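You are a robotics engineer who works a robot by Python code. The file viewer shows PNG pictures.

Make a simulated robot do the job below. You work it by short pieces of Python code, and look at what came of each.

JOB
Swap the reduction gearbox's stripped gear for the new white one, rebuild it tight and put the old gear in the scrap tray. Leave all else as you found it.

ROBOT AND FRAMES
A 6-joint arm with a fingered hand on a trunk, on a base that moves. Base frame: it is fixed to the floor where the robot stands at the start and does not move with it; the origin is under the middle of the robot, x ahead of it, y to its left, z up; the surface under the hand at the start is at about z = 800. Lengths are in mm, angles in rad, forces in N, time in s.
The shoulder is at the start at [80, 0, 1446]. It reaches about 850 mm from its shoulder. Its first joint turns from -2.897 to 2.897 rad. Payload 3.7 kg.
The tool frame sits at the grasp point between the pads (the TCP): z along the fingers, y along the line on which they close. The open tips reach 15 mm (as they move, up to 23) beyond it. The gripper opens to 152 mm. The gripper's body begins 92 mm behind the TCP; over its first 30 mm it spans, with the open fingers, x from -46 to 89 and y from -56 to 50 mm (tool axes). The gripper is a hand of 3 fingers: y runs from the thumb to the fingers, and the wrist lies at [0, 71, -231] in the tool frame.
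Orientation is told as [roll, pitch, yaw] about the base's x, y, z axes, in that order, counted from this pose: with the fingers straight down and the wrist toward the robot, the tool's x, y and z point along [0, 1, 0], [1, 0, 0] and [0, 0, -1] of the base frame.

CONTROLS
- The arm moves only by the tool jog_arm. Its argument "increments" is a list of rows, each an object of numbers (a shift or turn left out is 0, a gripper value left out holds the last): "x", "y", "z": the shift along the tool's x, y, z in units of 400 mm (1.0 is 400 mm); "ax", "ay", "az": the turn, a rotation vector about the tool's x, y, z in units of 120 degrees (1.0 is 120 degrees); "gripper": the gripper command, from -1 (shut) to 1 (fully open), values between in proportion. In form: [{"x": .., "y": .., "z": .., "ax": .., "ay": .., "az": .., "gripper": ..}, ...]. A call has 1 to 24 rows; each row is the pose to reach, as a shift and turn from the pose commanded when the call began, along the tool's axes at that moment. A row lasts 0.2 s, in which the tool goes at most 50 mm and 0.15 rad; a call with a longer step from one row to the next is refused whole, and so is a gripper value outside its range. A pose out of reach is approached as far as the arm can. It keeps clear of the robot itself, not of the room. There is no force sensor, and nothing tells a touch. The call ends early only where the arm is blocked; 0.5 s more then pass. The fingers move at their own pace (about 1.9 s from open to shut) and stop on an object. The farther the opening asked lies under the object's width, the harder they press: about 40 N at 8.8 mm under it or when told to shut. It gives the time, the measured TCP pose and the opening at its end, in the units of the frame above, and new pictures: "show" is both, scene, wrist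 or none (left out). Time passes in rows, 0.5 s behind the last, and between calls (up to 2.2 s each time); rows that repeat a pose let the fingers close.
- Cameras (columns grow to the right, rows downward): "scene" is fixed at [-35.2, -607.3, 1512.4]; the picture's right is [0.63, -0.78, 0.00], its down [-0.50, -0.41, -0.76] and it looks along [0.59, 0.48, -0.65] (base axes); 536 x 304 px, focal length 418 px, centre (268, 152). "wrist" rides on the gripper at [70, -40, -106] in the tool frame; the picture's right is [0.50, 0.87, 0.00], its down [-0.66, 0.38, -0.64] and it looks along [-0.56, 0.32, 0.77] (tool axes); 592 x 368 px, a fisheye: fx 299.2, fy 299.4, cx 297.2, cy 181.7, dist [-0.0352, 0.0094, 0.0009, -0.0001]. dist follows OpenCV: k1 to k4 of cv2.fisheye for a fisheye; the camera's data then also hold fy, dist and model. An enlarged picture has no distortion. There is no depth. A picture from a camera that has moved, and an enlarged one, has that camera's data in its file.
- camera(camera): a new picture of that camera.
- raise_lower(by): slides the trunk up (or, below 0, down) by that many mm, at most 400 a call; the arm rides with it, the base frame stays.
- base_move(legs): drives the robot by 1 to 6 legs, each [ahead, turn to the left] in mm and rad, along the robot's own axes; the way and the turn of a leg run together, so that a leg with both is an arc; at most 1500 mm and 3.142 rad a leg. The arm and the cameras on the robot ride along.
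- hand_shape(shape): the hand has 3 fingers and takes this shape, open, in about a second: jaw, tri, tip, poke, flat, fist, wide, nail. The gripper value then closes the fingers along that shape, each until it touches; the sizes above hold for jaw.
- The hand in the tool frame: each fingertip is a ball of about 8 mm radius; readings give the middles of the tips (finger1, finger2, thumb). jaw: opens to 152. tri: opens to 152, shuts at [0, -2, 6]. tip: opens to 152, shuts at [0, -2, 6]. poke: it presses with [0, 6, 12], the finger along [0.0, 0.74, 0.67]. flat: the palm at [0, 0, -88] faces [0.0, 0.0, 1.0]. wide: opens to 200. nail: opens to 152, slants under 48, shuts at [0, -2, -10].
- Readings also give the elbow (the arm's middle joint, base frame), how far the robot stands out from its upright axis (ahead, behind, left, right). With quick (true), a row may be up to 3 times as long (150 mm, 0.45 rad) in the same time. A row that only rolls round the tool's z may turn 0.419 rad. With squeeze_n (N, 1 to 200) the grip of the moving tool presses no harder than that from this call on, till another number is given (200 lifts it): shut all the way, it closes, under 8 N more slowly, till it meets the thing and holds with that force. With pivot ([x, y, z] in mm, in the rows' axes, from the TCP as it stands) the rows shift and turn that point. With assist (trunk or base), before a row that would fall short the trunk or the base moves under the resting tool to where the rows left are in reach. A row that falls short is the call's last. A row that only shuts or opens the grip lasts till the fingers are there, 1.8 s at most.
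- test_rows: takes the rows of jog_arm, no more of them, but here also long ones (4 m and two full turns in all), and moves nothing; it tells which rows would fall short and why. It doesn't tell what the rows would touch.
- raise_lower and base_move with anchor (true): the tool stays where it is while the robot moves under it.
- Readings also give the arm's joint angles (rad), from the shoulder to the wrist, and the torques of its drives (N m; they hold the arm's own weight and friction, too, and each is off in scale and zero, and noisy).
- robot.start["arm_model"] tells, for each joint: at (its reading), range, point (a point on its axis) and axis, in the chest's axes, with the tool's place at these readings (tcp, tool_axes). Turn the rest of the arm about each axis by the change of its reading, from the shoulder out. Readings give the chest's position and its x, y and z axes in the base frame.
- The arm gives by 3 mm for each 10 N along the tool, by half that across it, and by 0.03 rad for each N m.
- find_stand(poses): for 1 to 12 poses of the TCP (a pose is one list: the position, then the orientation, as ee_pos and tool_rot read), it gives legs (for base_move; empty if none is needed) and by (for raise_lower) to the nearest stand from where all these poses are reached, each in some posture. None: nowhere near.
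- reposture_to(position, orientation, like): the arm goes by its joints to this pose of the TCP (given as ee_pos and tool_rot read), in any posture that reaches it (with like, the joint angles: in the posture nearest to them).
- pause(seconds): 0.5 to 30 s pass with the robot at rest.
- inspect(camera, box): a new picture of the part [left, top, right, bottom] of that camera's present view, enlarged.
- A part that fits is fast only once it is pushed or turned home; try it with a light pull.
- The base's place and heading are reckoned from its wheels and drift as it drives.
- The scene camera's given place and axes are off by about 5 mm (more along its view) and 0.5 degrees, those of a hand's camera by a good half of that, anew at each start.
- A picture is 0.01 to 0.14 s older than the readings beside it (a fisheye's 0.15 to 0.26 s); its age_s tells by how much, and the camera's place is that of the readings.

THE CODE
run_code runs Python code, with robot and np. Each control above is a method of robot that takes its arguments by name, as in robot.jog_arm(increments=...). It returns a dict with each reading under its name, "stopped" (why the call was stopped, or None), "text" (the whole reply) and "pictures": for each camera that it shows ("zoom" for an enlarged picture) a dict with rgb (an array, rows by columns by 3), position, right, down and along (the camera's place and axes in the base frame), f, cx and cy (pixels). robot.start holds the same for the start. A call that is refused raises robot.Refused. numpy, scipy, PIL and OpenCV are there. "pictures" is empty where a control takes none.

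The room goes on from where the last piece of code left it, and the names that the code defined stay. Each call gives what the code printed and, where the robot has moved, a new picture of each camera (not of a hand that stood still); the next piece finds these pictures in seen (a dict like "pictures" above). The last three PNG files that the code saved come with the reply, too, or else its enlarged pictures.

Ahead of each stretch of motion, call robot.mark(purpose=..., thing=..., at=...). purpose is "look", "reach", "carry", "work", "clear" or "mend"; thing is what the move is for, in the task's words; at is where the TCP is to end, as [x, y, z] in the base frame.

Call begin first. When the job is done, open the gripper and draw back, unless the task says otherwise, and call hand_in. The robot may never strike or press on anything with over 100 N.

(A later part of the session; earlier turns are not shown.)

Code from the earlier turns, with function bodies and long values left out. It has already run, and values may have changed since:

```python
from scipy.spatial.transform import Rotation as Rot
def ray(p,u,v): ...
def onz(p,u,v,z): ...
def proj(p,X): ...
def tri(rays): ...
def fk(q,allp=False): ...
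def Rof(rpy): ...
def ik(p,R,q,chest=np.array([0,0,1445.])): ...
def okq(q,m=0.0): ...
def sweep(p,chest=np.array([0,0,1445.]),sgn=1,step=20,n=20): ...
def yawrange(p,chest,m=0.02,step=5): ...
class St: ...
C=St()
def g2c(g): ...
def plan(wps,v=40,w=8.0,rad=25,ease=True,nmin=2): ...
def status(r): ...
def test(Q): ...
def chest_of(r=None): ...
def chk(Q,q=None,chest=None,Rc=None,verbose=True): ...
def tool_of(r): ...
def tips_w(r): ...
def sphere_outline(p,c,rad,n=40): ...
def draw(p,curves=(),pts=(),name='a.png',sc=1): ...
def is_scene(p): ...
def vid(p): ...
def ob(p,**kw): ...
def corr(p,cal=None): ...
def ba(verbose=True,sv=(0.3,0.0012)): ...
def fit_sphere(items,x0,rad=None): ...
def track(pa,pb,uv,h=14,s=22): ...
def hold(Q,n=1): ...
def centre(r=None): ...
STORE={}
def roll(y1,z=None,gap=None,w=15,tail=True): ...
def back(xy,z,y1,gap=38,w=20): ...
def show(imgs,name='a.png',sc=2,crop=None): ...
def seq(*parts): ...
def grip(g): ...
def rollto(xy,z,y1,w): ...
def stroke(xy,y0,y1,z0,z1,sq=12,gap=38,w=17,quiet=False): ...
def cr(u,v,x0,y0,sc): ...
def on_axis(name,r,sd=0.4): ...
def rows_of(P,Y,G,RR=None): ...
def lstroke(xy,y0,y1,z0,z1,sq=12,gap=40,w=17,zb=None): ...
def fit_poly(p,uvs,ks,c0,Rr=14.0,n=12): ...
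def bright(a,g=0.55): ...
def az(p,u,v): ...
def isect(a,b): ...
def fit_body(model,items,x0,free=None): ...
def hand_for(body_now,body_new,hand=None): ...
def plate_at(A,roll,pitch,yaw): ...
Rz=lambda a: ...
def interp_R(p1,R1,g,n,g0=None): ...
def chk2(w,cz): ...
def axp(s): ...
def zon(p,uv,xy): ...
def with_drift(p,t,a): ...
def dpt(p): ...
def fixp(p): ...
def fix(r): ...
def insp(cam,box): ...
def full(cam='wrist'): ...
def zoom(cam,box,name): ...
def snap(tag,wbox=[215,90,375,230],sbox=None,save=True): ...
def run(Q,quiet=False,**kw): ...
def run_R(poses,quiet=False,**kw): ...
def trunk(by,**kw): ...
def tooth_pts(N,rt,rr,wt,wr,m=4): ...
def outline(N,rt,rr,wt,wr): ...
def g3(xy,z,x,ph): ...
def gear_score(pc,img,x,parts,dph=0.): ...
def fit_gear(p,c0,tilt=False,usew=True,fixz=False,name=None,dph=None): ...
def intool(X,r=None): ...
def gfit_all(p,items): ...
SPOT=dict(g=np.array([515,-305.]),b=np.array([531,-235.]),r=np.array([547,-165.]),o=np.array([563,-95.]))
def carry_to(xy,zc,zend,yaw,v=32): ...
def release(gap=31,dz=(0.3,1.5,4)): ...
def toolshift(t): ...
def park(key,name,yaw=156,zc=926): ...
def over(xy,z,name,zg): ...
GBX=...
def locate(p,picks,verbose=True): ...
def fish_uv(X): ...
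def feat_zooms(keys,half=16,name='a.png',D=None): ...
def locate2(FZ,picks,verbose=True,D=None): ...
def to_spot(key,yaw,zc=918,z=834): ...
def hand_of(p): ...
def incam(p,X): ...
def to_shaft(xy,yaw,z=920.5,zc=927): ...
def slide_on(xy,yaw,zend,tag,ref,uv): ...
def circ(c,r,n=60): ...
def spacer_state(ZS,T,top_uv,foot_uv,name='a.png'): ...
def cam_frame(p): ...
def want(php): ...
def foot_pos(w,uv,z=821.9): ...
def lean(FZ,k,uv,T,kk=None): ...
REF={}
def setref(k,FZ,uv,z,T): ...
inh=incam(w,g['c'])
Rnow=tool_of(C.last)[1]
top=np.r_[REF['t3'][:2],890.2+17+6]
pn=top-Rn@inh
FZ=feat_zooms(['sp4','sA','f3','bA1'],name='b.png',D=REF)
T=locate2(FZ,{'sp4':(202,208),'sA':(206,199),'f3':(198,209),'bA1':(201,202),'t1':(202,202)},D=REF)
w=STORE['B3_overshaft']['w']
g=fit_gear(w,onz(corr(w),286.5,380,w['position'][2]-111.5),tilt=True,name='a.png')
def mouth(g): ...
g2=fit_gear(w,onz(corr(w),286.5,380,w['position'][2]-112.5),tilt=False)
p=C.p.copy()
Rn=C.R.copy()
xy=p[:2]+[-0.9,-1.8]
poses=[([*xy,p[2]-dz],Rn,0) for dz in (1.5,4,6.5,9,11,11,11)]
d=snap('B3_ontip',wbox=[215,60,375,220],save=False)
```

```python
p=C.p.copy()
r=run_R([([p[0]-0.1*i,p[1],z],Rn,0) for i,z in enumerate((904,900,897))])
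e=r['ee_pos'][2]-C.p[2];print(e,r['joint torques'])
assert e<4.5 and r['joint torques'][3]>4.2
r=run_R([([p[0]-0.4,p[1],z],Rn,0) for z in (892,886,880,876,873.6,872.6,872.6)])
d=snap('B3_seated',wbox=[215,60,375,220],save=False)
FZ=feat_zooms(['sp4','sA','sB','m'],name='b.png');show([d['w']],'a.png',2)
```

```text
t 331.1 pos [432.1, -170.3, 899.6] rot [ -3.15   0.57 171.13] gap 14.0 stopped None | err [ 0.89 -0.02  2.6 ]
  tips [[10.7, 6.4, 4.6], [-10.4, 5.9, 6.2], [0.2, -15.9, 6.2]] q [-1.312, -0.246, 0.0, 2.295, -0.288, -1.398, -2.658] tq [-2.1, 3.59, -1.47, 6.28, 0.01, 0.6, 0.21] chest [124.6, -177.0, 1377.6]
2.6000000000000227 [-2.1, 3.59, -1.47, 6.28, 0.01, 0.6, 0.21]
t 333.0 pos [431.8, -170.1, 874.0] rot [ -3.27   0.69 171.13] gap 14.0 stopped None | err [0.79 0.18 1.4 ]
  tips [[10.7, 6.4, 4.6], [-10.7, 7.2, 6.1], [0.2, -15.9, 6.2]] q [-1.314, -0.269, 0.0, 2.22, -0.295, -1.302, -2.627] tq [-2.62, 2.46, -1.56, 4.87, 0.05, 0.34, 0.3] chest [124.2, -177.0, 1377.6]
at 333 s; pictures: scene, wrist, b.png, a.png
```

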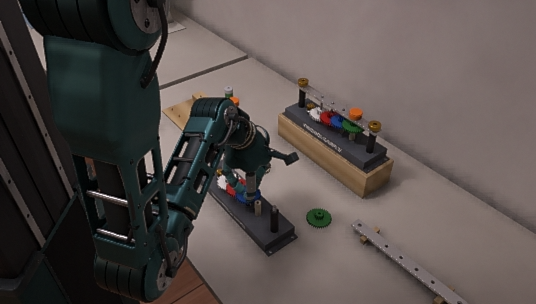

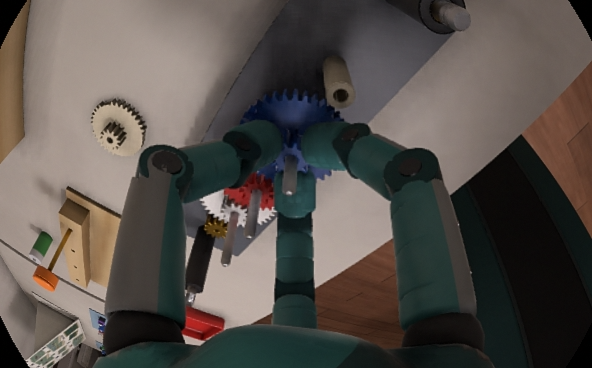

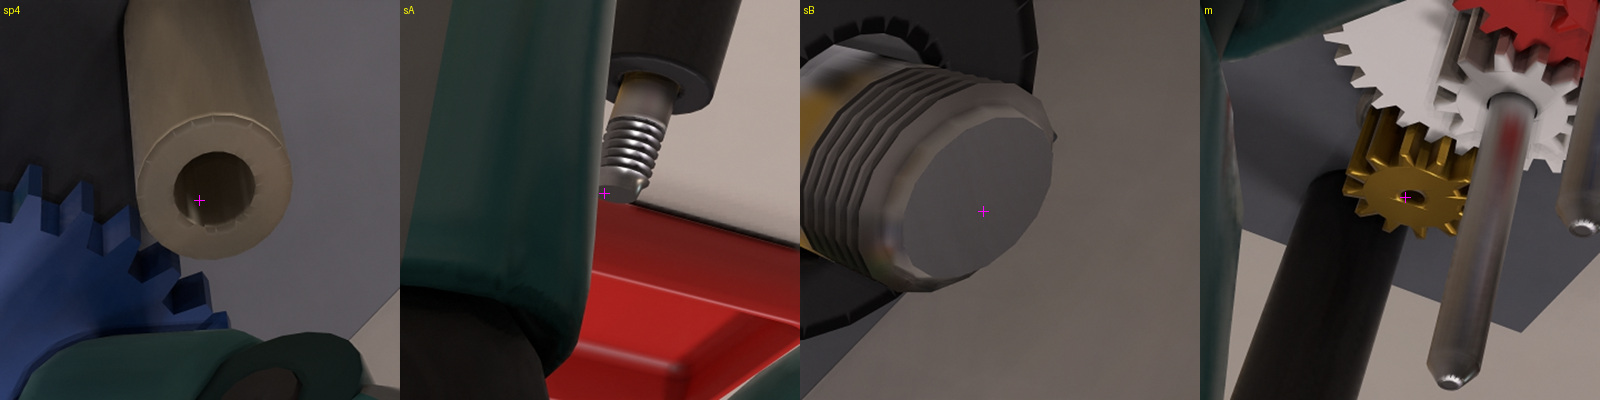

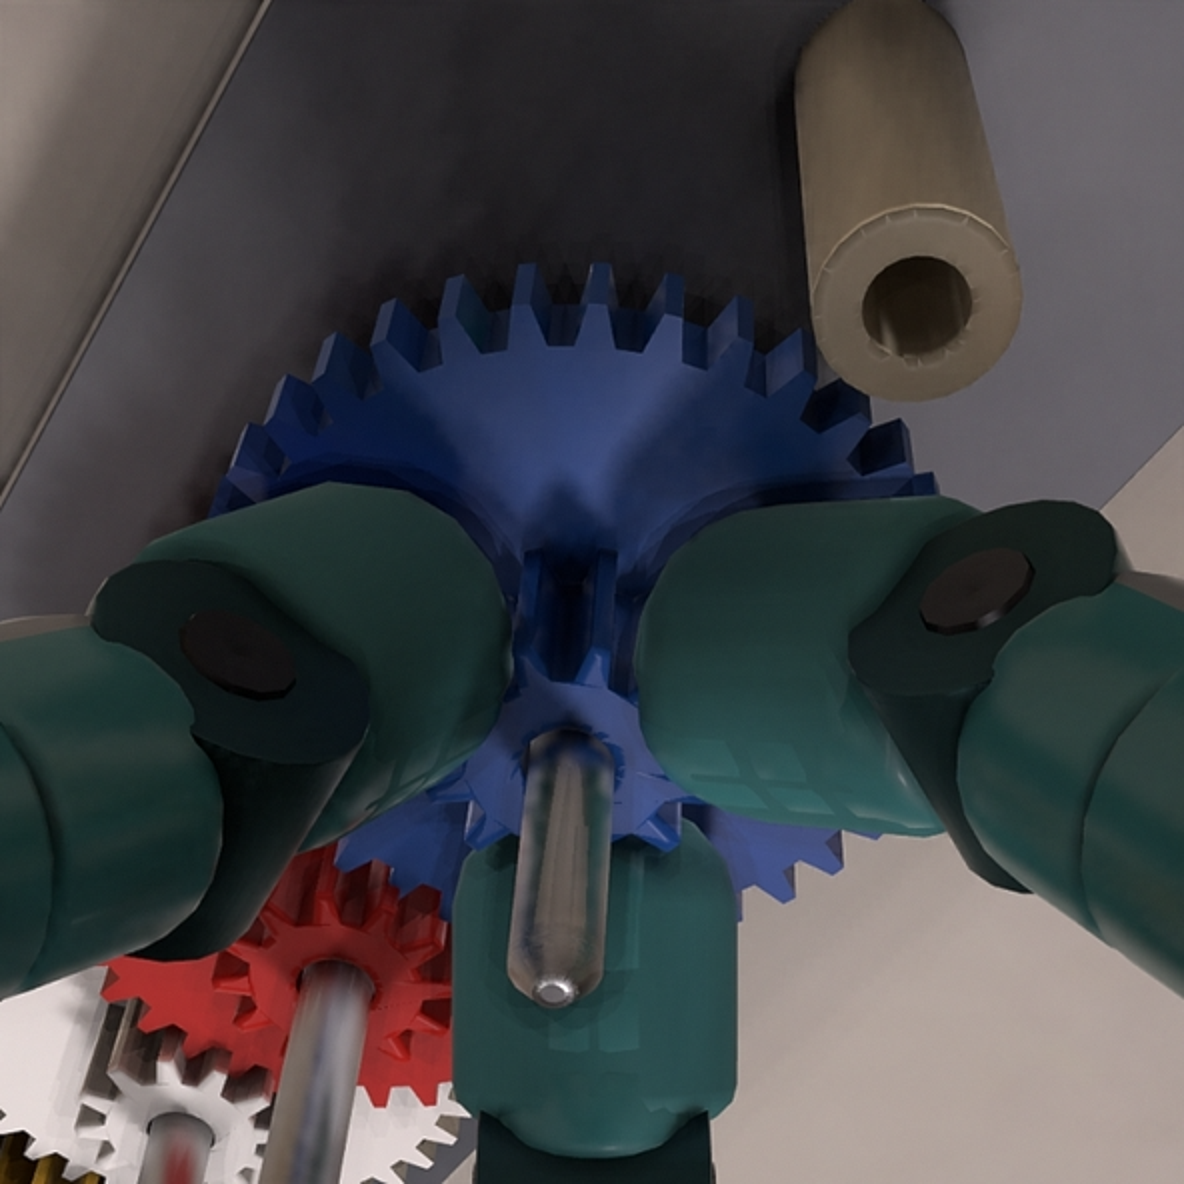

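```python
FZ['bA1']=FZ['m'];FZ['t1']=FZ['m'];FZ['t2']=FZ['m'];w=STORE['B3_seated']['w'];FZ['t3']=dict(w);FZ['t3']['s']=2.
T=locate2(FZ,{'sA':(217,194),'sB':(176,197),'m':(212,196),'bA1':(321,332)})
print('sp4',lean(FZ,'sp4',(215,190),T),'t1',lean(FZ,'t1',(251,383),T),'t2',lean(FZ,'t2',(382,229),T),'t3',lean(FZ,'t3',(553,992),T))
g=fit_gear(w,onz(corr(w),285,384,869),tilt=True,name='a.png');print(g,g['c']-T([GBX['pb']])[0],incam(w,g['c']))
f,dv=foot_pos(w,(436,-2));print(f-T([GBX['sp4']])[0][:2])
```

```text
shift [-1.   -0.05 -0.49] rot [ 0.29 -0.06  0.33] res px [-2.4  0.2  0.   0.1  1.6  2.5  1.1 -3.9]
sp4 [-0.76 -0.77  0.  ] t1 [-1.46  0.93  0.  ] t2 [0.22 2.54 0.  ] t3 [0.32 0.5  0.  ]
{'c': array([ 433.27, -170.28,  869.04]), 'php': np.float64(6.083832447930422), 'phw': np.float64(9.997472555174312), 'tilt': array([ 0.74, -0.99]), 'score': np.float64(0.8172185277148083)} [ 1.25 -0.41  1.65] [ 0.17 -1.52  5.06]
[-1.08 -1.08]
at 333 s; pictures: a.png
```

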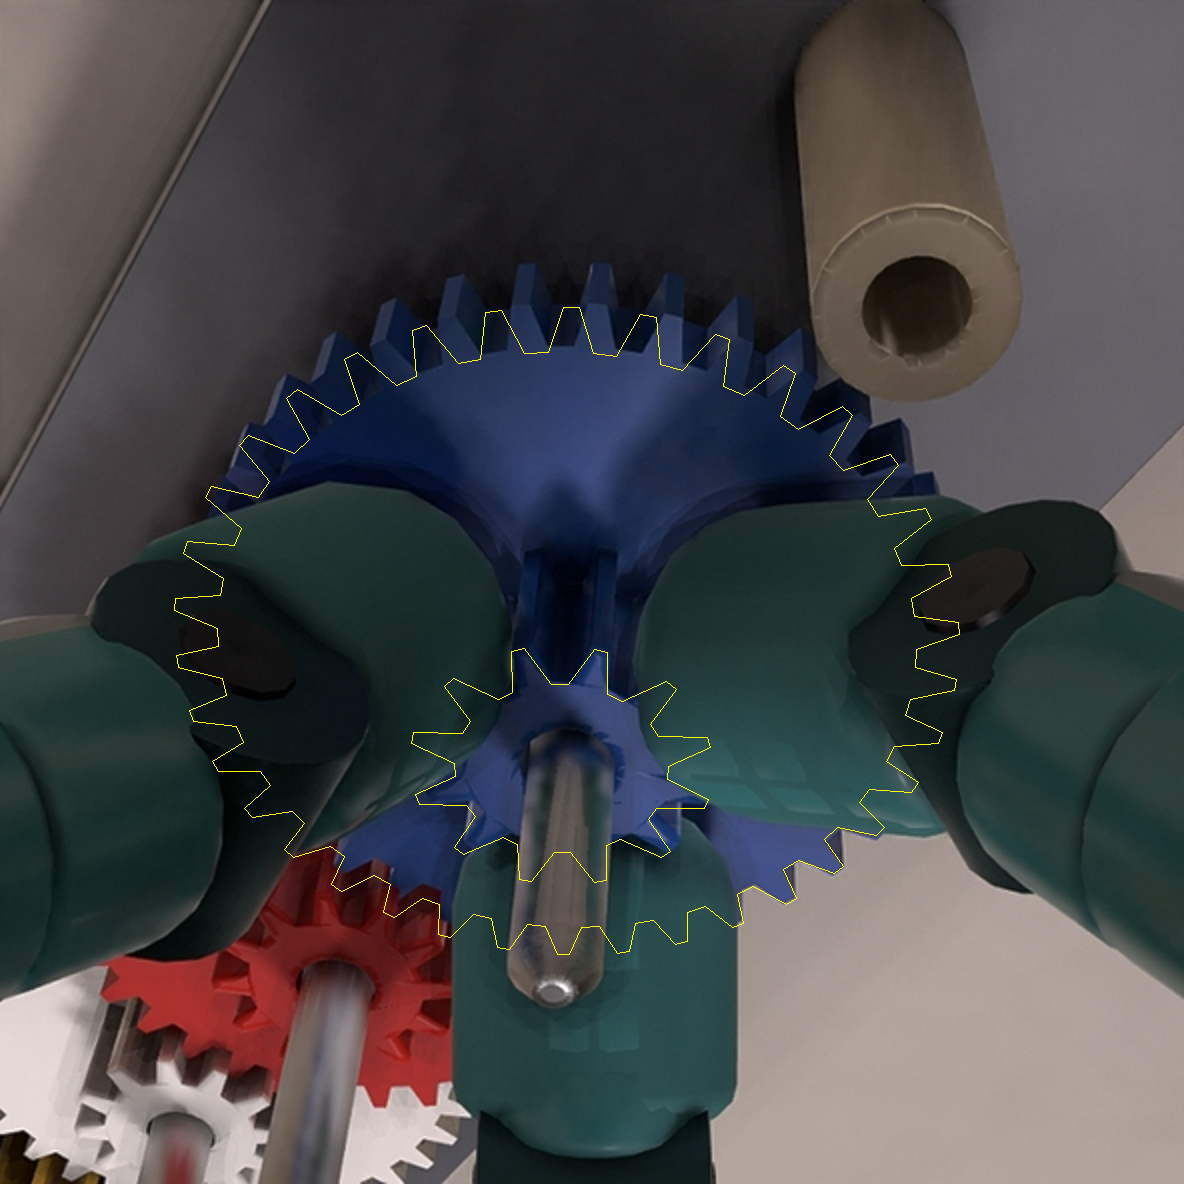

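```python
p=C.p.copy()
robot.mark(purpose='clear',thing='blue gear',at=[p[0],p[1],915])
YGn=152.
s=np.array(SPOT['g'],float)
poses=[(p+[0,0,0.5],Rn,22),(p+[0,0,1.5],Rn,26),(p+[0,0,8],Rn,27)]
sv=(C.p.copy(),C.yaw,C.gap);C.p=p+[0,0,8];C.yaw=171.1;C.gap=27
Q=hold(plan([(p[0],p[1],917,170,28),(*(s*0.85+0.15*p[:2]),914,YGn,31),(*s,865,YGn,31),(*s,832,YGn,31)],v=38,w=8,rad=18),2)
C.p,C.yaw,C.gap=sv
assert chk(Q,verbose=False)[0];print(Q.round(1))
dR=Rot.from_matrix(Rn@Rof([0,0,np.radians(171.1)]).T).as_rotvec();print(np.degrees(dR))
for i,q in enumerate(Q):
    f=max(0,1-i/3.)
    poses.append((q[:3],Rot.from_rotvec(dR*f).as_matrix()@Rof([0,0,np.radians(q[3])]),q[4]))
r=run_R(poses[:4],quiet=True)
robot.mark(purpose='reach',thing='green gear',at=[*s,822])
r=run_R(poses[4:])
d=snap('G2_over',wbox=[215,70,375,230],sbox=[205,150,285,225]);show([d['s']],'b.png',3)
```

```text
[[ 431.1 -170.4  901.9  170.4   27.6]
 [ 445.3 -193.2  916.4  166.4   28.6]
 [ 464.  -223.3  915.6  161.7   29.4]
 [ 482.8 -253.3  914.8  156.9   30.2]
 [ 501.1 -282.7  910.   152.6   30.9]
 [ 511.  -298.6  880.4  152.    31. ]
 [ 515.  -305.   846.2  152.    31. ]
 [ 515.  -305.   832.   152.    31. ]
 [ 515.  -305.   832.   152.    31. ]
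 [ 515.  -305.   832.   152.    31. ]]
[ 3.11 -0.77  0.44]
t 336.7 pos [515.0, -304.5, 832.8] rot [  0.06   0.29 151.93] gap 28.7 stopped None | err [0.  0.5 0.8]
  tips [[20.0, 12.3, 5.7], [-20.0, 11.8, 7.1], [0.2, -23.1, 7.2]] q [-0.852, -0.04, 0.0, 1.852, -0.267, -1.159, -2.735] tq [-2.65, 6.39, -1.46, 6.51, -0.17, 0.55, 0.31] chest [124.5, -177.0, 1377.6]
at 337 s; pictures: scene, wrist, a.png, b.png
```

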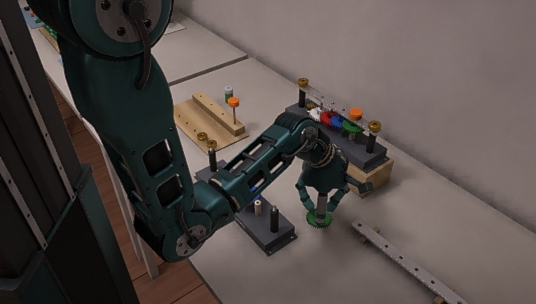

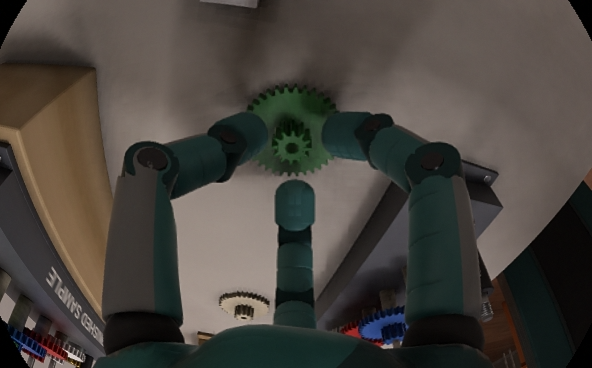

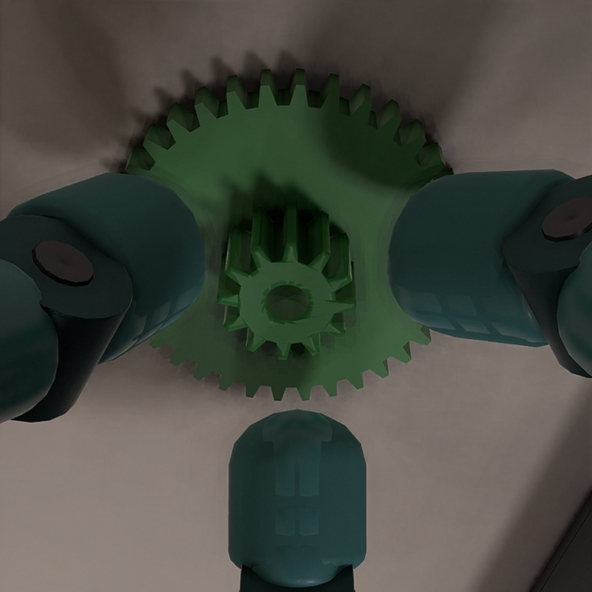

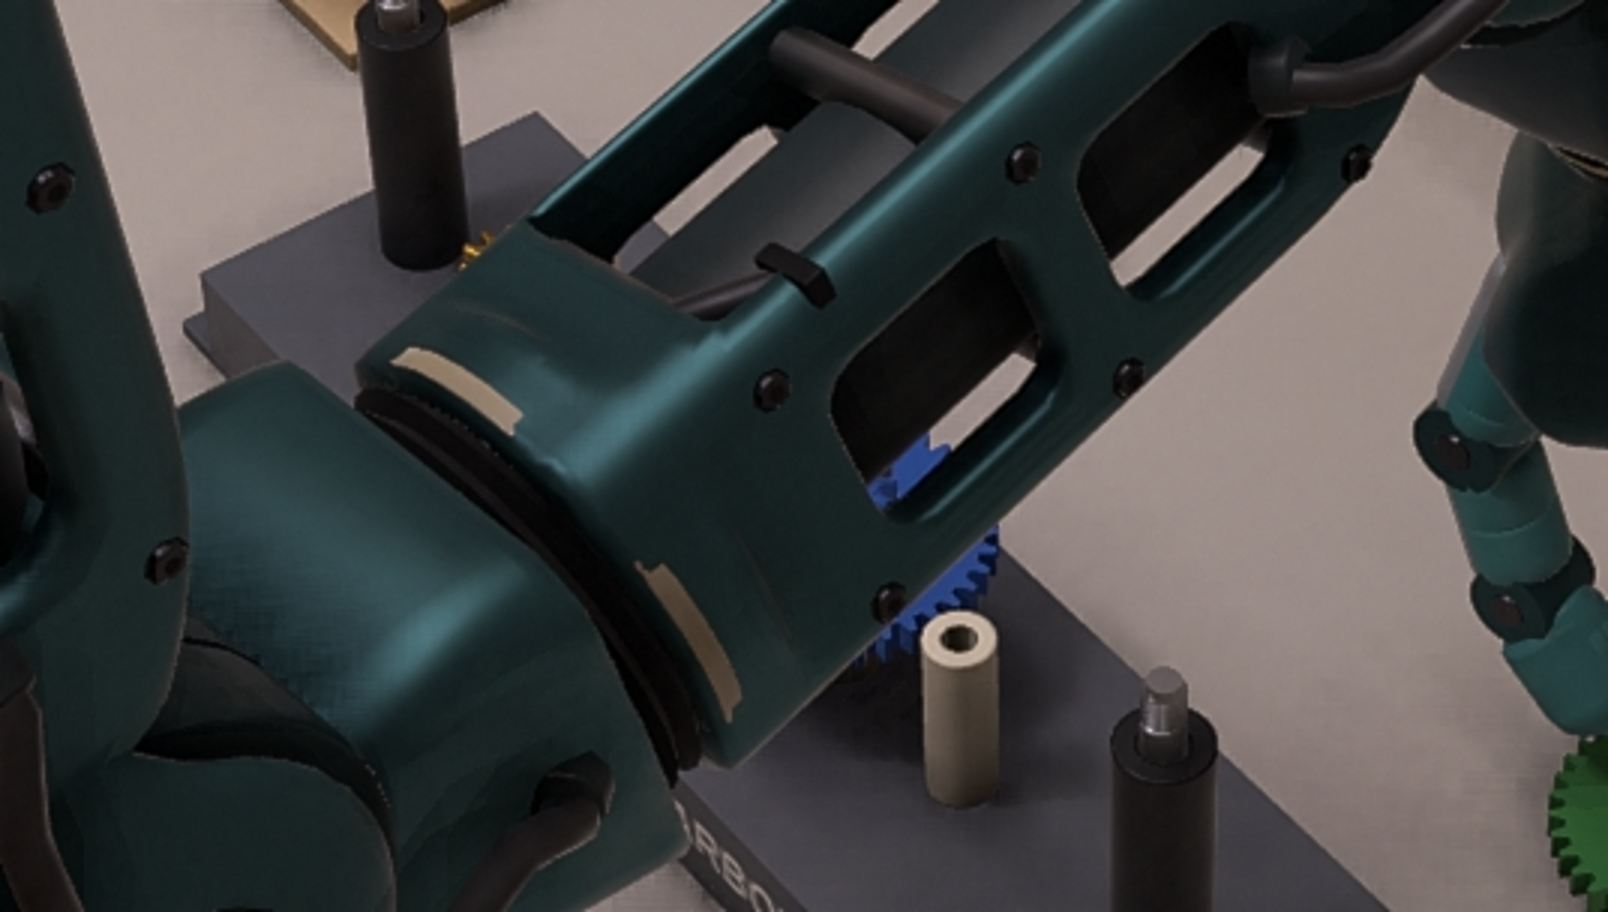

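```python
w=STORE['G2_over']['w'];g=fit_gear(w,onz(corr(w),287.5,301,815.),name='a.png');print(g,incam(w,g['c']))
w_=STORE['B3_overshaft']['w'];print(want(8.9),want(7.5))
sc_=corr(STORE['G2_over']['s']);print(onz(sc_,959/3-.33,638/3-.33,860.6),onz(sc_,1166/3-.33,682/3-.33,895.4))
```

```text
{'c': array([ 517.02, -303.06,  814.1 ]), 'php': np.float64(27.995593862107807), 'phw': np.float64(8.093158488948369), 'tilt': array([0., 0.]), 'score': np.float64(1.0861248645761061)} [-1.35 -0.29 19.34]
4.966666666666669 5.433333333333337
[ 422.7  -206.15  860.6 ] [ 412.23 -259.9   895.4 ]
at 337 s; pictures: a.png
```

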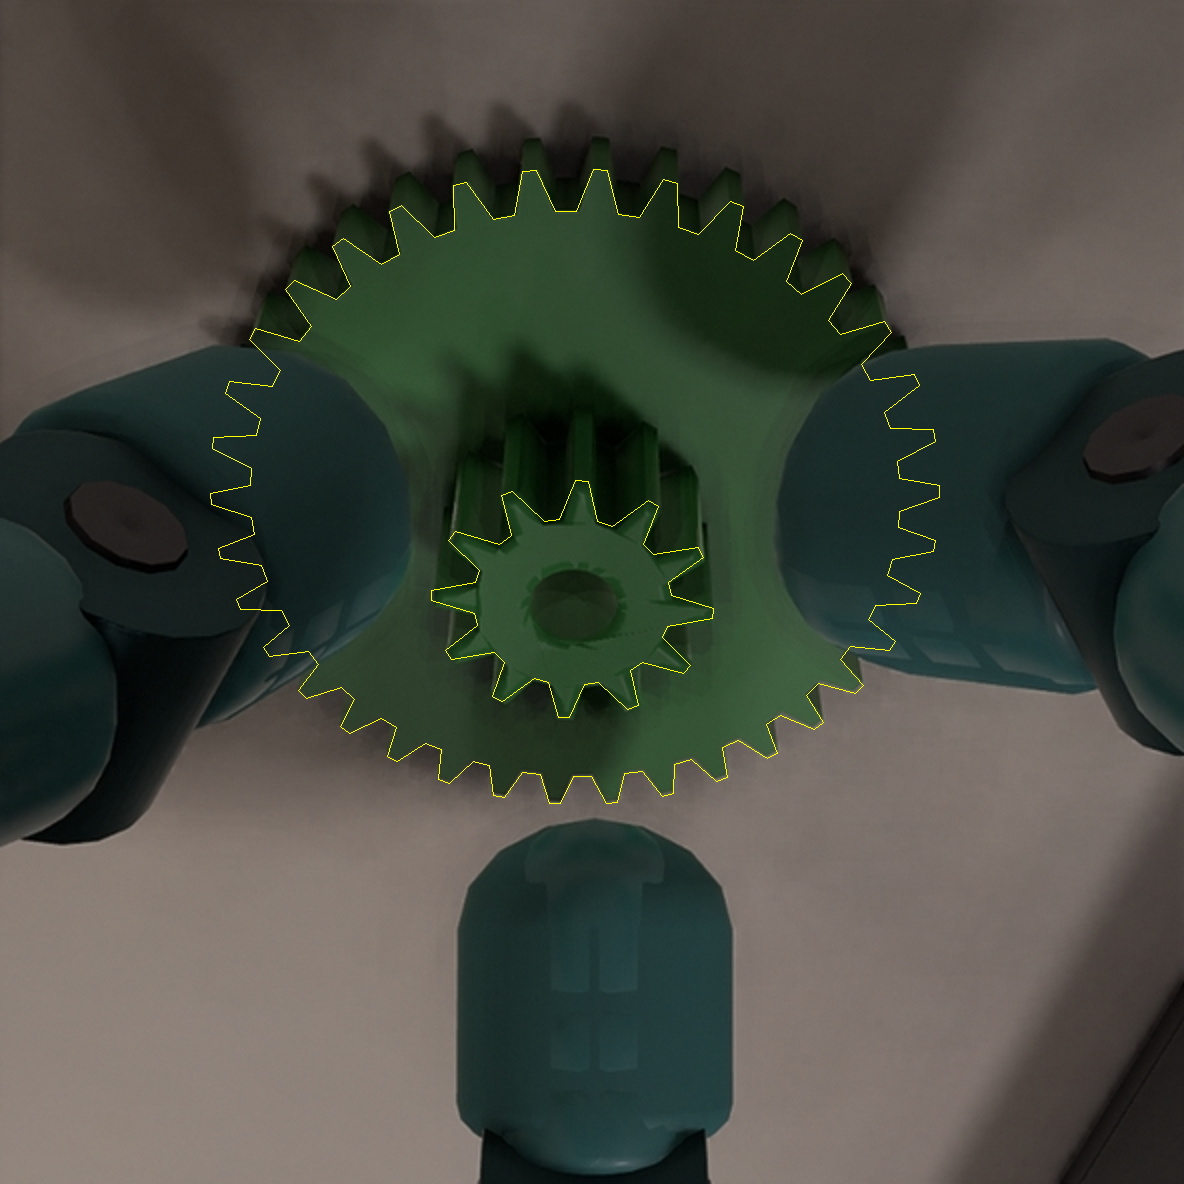

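```python
YGn=151.
xy=C.p[:2]+[0.8,1.3]
Q=np.array([[*xy,827,YGn,31],[*xy,822.5,YGn,31],[*xy,820.3,YGn,31],[*xy,820.3,YGn,31]]+[[*xy,820.3,YGn,0]]*5)
r=run(Q,squeeze_n=8)
d=snap('G2_grip',wbox=[215,60,375,220],save=False)
assert 9<r['finger_gap']<16
t=np.array([423.3,-206.0]);p=C.p.copy()
Q=hold(plan([(p[0],p[1],p[2]+30,C.yaw,0),(*(p[:2]*0.9+0.1*t),926,C.yaw+1,0),(*(t*0.95+0.05*p[:2]),926,168,0),(*t,916,168,0),(*t,898,168,0)],v=36,w=8,rad=16),2)
print(Q.round(1));assert chk(Q,verbose=False)[0]
robot.mark(purpose='carry',thing='green gear to its spacer',at=[*t,884])
r=run(Q)
d=snap('G2_overspacer',wbox=[215,60,375,220],sbox=[235,170,295,225],save=False)
FZ=feat_zooms(['sA','sB','m','bA1'],name='b.png')
show([d['w']],'a.png',2);show([d['s']],'c.png',2)
```

```text
t 339.5 pos [515.6, -304.4, 822.1] rot [  0.11   0.34 151.07] gap 10.3 stopped None | err [-0.2 -0.7  1.8]
  tips [[13.8, 8.5, 5.7], [-11.7, 6.4, 6.0], [0.1, -11.5, 6.0]] q [-0.86, -0.042, 0.0, 1.812, -0.29, -1.124, -2.697] tq [-2.61, 7.11, -1.42, 6.02, -0.12, 0.47, 0.24] chest [124.6, -177.0, 1377.6]
[[ 515.7 -303.6  841.3  151.     0. ]
 [ 512.7 -300.4  875.9  151.3    0. ]
 [ 508.5 -296.   910.3  151.8    0. ]
 [ 490.1 -276.6  926.   155.3    0. ]
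 [ 466.1 -251.2  926.   160.2    0. ]
 [ 442.1 -225.8  926.   165.1    0. ]
 [ 423.5 -206.2  912.   168.     0. ]
 [ 423.3 -206.   898.   168.     0. ]
 [ 423.3 -206.   898.   168.     0. ]
 [ 423.3 -206.   898.   168.     0. ]]
t 342.0 pos [423.0, -206.6, 900.3] rot [  0.11   0.17 167.63] gap 10.9 stopped None | err [-0.3 -0.6  2.3]
  tips [[13.8, 8.5, 5.7], [-11.7, 6.4, 6.0], [0.1, -11.5, 6.0]] q [-1.227, -0.276, 0.0, 2.325, -0.309, -1.415, -2.712] tq [-2.35, 3.61, -1.56, 6.03, -0.08, 0.46, 0.28] chest [124.5, -177.0, 1377.6]
at 342 s; pictures: scene, wrist, b.png, a.png, c.png
```

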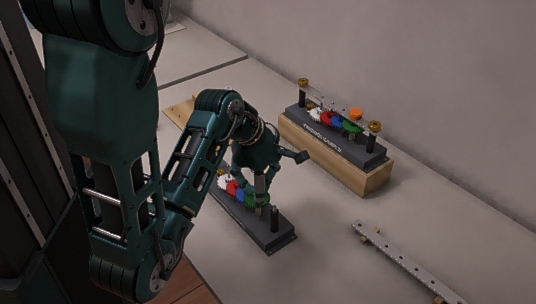

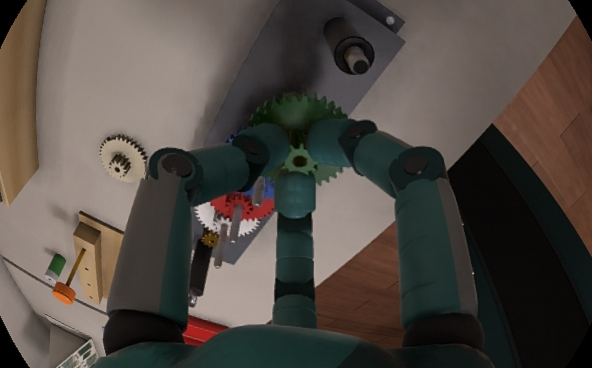

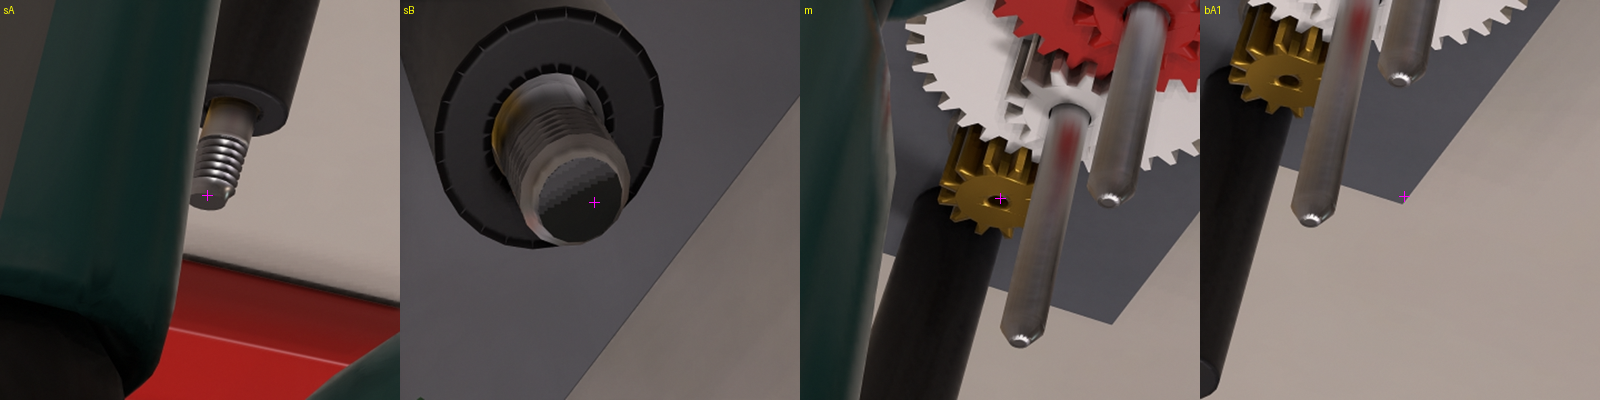

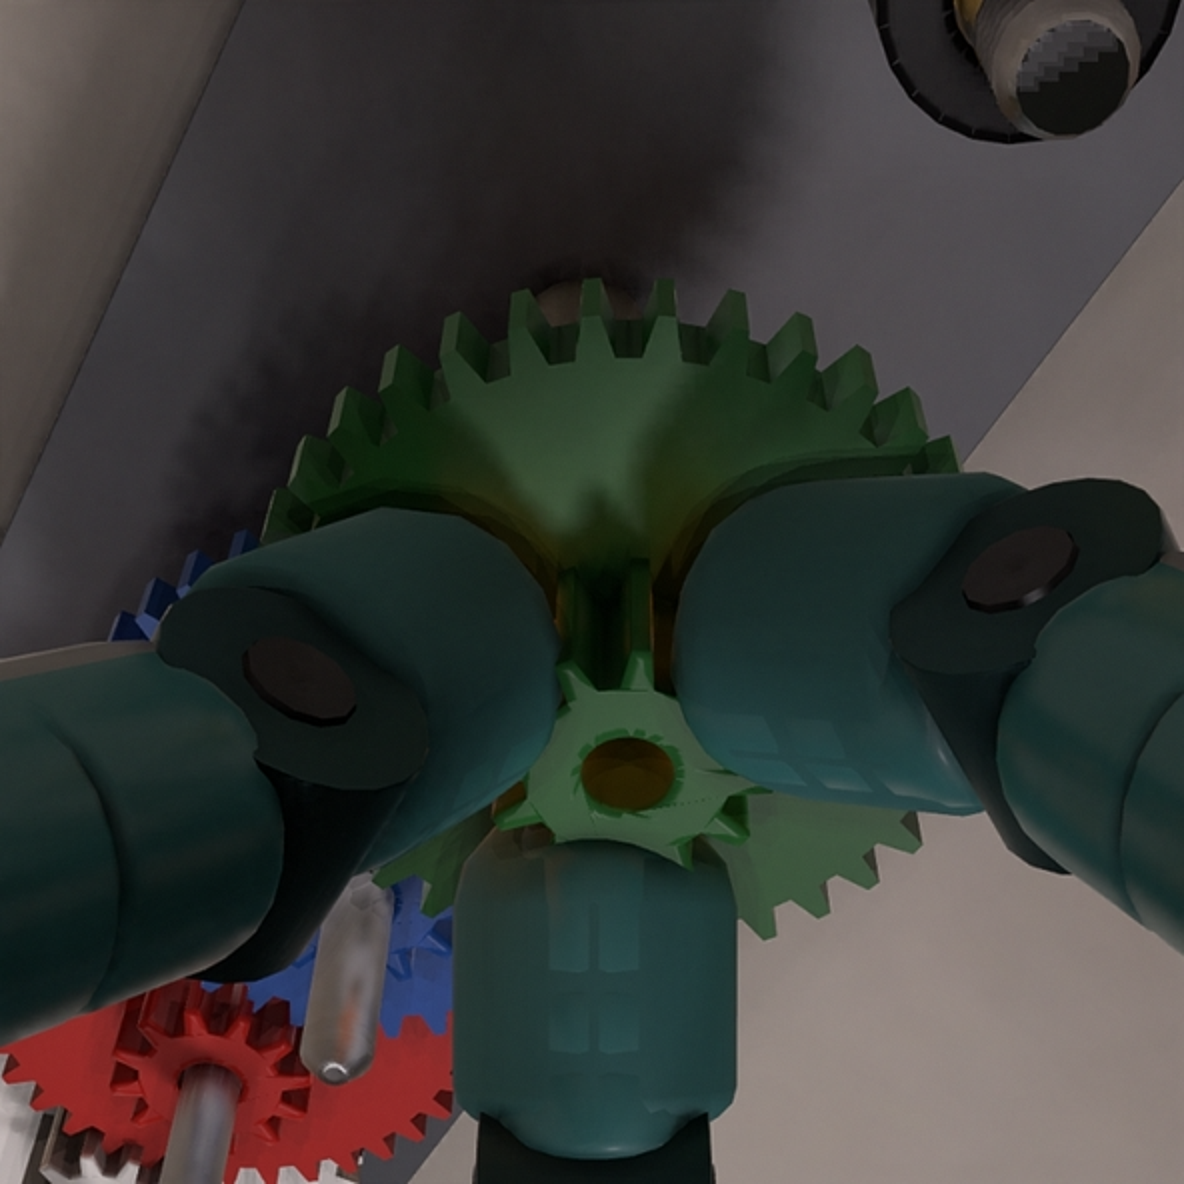

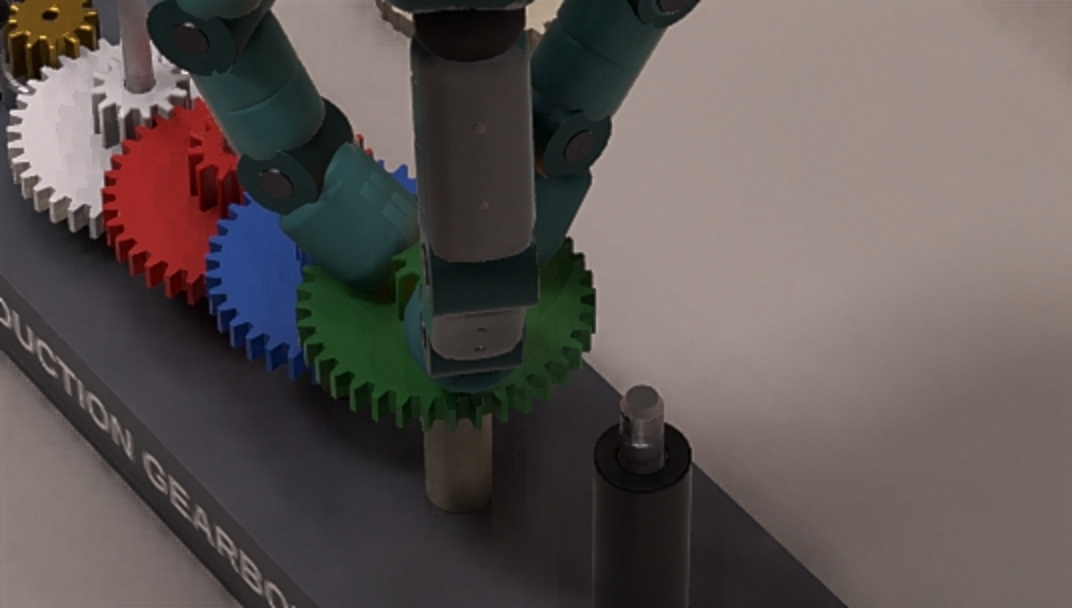

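```python
FZ['t1']=FZ['m'];FZ['t2']=FZ['m'];w=STORE['G2_overspacer']['w'];FZ['t3']=dict(w);FZ['t3']['s']=2.
T=locate2(FZ,{'sA':(208,201),'sB':(180,200),'m':(198,202),'bA1':(203,204)})
print('t1',lean(FZ,'t1',(221,342),T),'t2',lean(FZ,'t2',(309,203),T),'t3',lean(FZ,'t3',(334,1072),T))
g=fit_gear(w,onz(corr(w),314.3,386.5,w['position'][2]-113),tilt=True,name='a.png');print(g,incam(w,g['c']))
print('top-nominal',g['c']-T([GBX['sp4']])[0],'mouth',mouth(g)-T([GBX['sp4']])[0])
f,dv=foot_pos(w,(293,140));print('spacer',f-T([GBX['sp4']])[0][:2],dv)
w_=STORE['G2_grip']['w'];g_=fit_gear(w_,onz(corr(w_),314.3,386.5,815.),tilt=True);print(g_,incam(w_,g_['c']))
s=STORE['G2_overspacer']['s'];sc_=corr(s)
for z in (892,):
    gs=fit_gear(s,onz(sc_,447/2,262/2,z),fixz=True,name='b.png');print(gs)
```

```text
shift [0.21 0.52 0.41] rot [ 0.27 -0.03  0.25] res px [-2.   0.9  0.1  0.2  1.2  1.3  1.  -3.6]
t1 [-1.55  0.68  0.  ] t2 [0.04 2.46 0.  ] t3 [ 0.27 -0.02  0.  ]
{'c': array([ 420.9 , -206.81,  892.85]), 'php': np.float64(15.031789168718356), 'phw': np.float64(2.927228492603838), 'tilt': array([-0.95, -0.29]), 'score': np.float64(0.8688461582420758)} [1.47 2.64 6.38]
top-nominal [-4.4  -2.42 32.7 ] mouth [-4.32 -2.7  15.7 ]
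spacer [-0.89 -0.73] [-0.27  0.96]
{'c': array([ 513.19, -302.7 ,  815.96]), 'php': np.float64(28.989118574448707), 'phw': np.float64(6.525179747714058), 'tilt': array([-0.83, -0.58]), 'score': np.float64(0.8069901863684467)} [ -7.81 -18.98   6.62]
{'c': array([ 418.14, -208.93,  892.  ]), 'php': np.float64(24.20595489471379), 'phw': np.float64(7.735499641408582), 'tilt': array([0., 0.]), 'score': np.float64(0.5237778754316406)}
at 342 s; pictures: a.png, b.png
```

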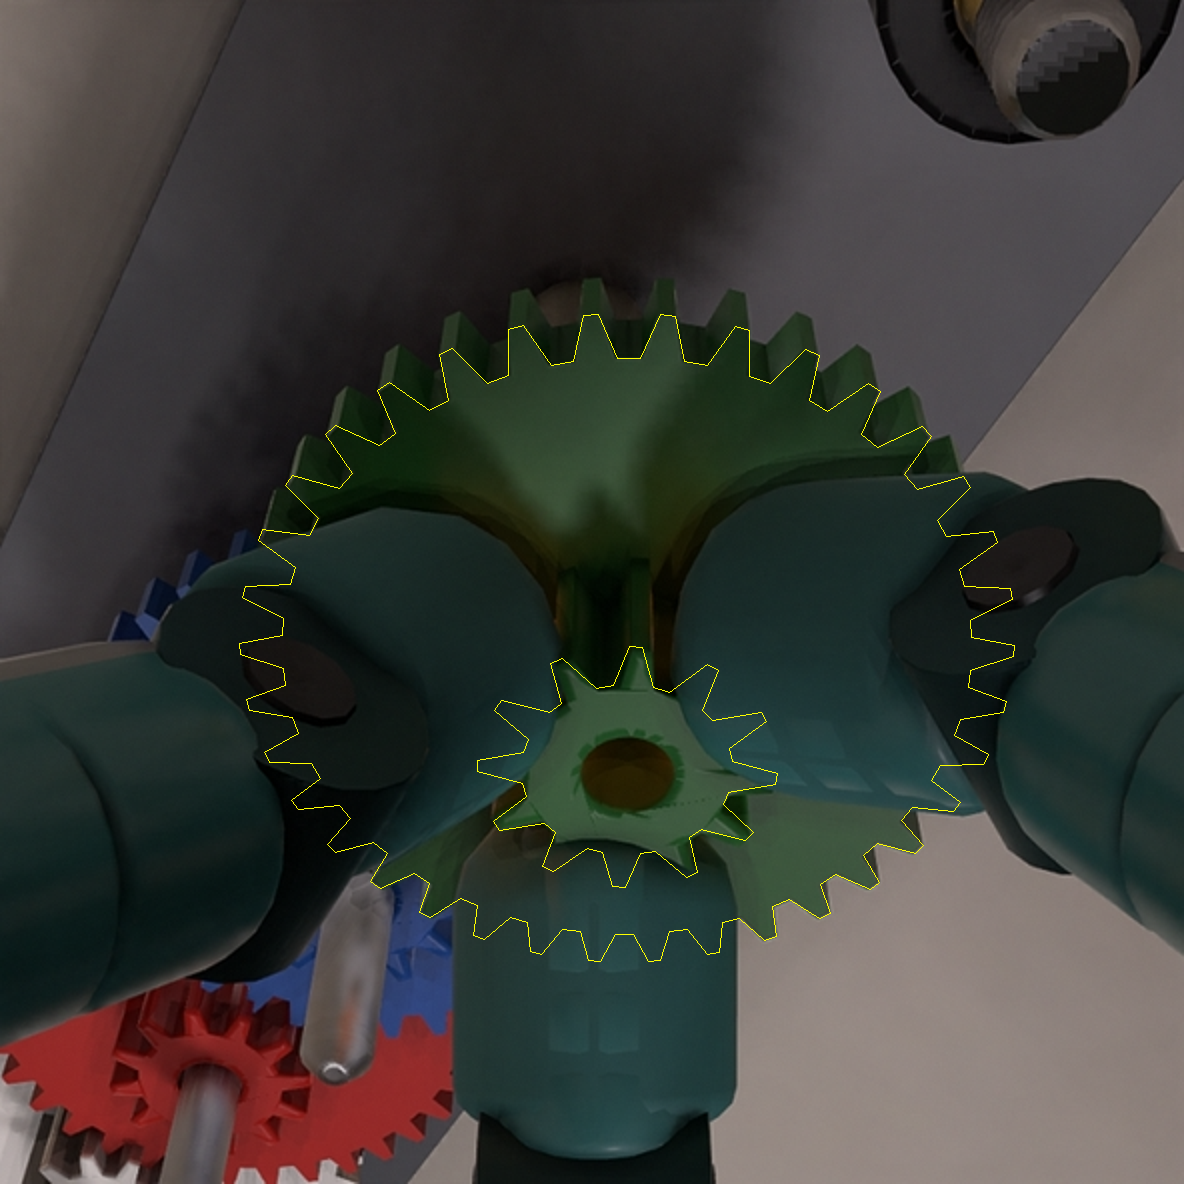

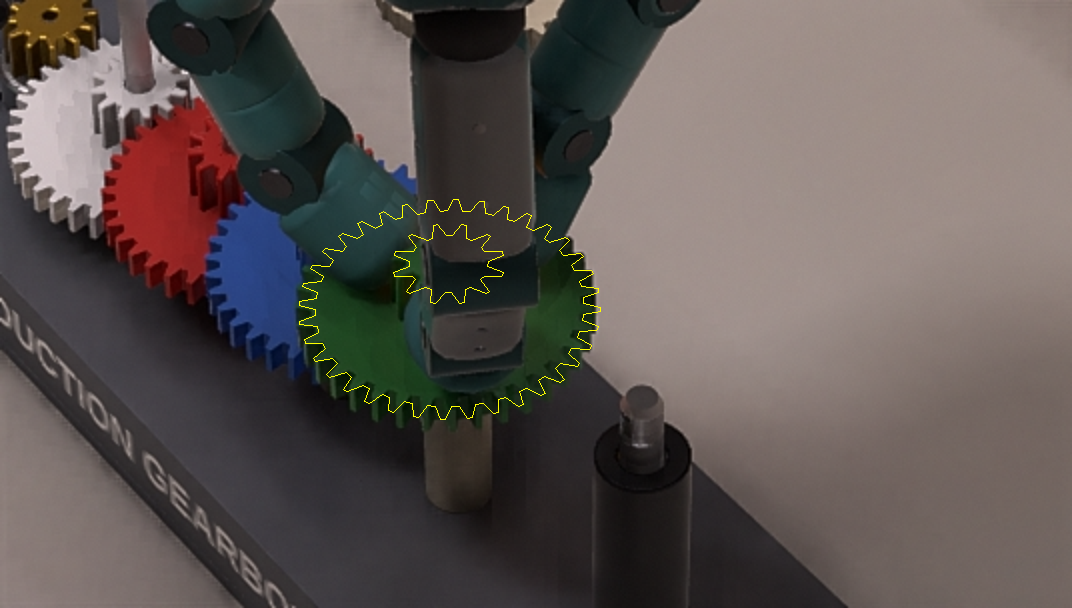

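```python
p=C.p.copy();xy=p[:2]+[4.2,1.8];YGG=169.8
Q=np.array([[*xy,p[2]-1.5,YGG,0],[*xy,p[2]-5,YGG,0],[*xy,p[2]-9,YGG,0],[*xy,p[2]-12.5,YGG,0],[*xy,p[2]-12.5,YGG,0],[*xy,p[2]-12.5,YGG,0]])
r=run(Q)
d=snap('G2_low',wbox=[215,60,375,220],sbox=[235,170,295,225],save=False)
FZ=feat_zooms(['sA','sB','m','bA1'],name='b.png')
w=d['w'];g=fit_gear(w,onz(corr(w),314.3,386.5,w['position'][2]-112.5),tilt=True,name='a.png');print(g,incam(w,g['c']))
show([d['s']],'c.png',2)
```

```text
t 343.7 pos [427.6, -203.8, 886.9] rot [  0.     0.11 169.52] gap 10.9 stopped None | err [0.1 0.4 1.4]
  tips [[13.8, 8.5, 5.7], [-11.7, 6.4, 6.0], [0.1, -11.5, 6.0]] q [-1.222, -0.276, 0.0, 2.276, -0.29, -1.358, -2.728] tq [-2.7, 2.64, -1.24, 6.03, -0.08, 0.46, 0.25] chest [124.6, -177.0, 1377.6]
{'c': array([ 425.2 , -204.06,  879.82]), 'php': np.float64(16.96219567273998), 'phw': np.float64(4.697733961948335), 'tilt': array([-1.25,  0.24]), 'score': np.float64(0.8576644591311073)} [1.29 2.46 6.69]
at 344 s; pictures: scene, wrist, b.png, a.png, c.png
```

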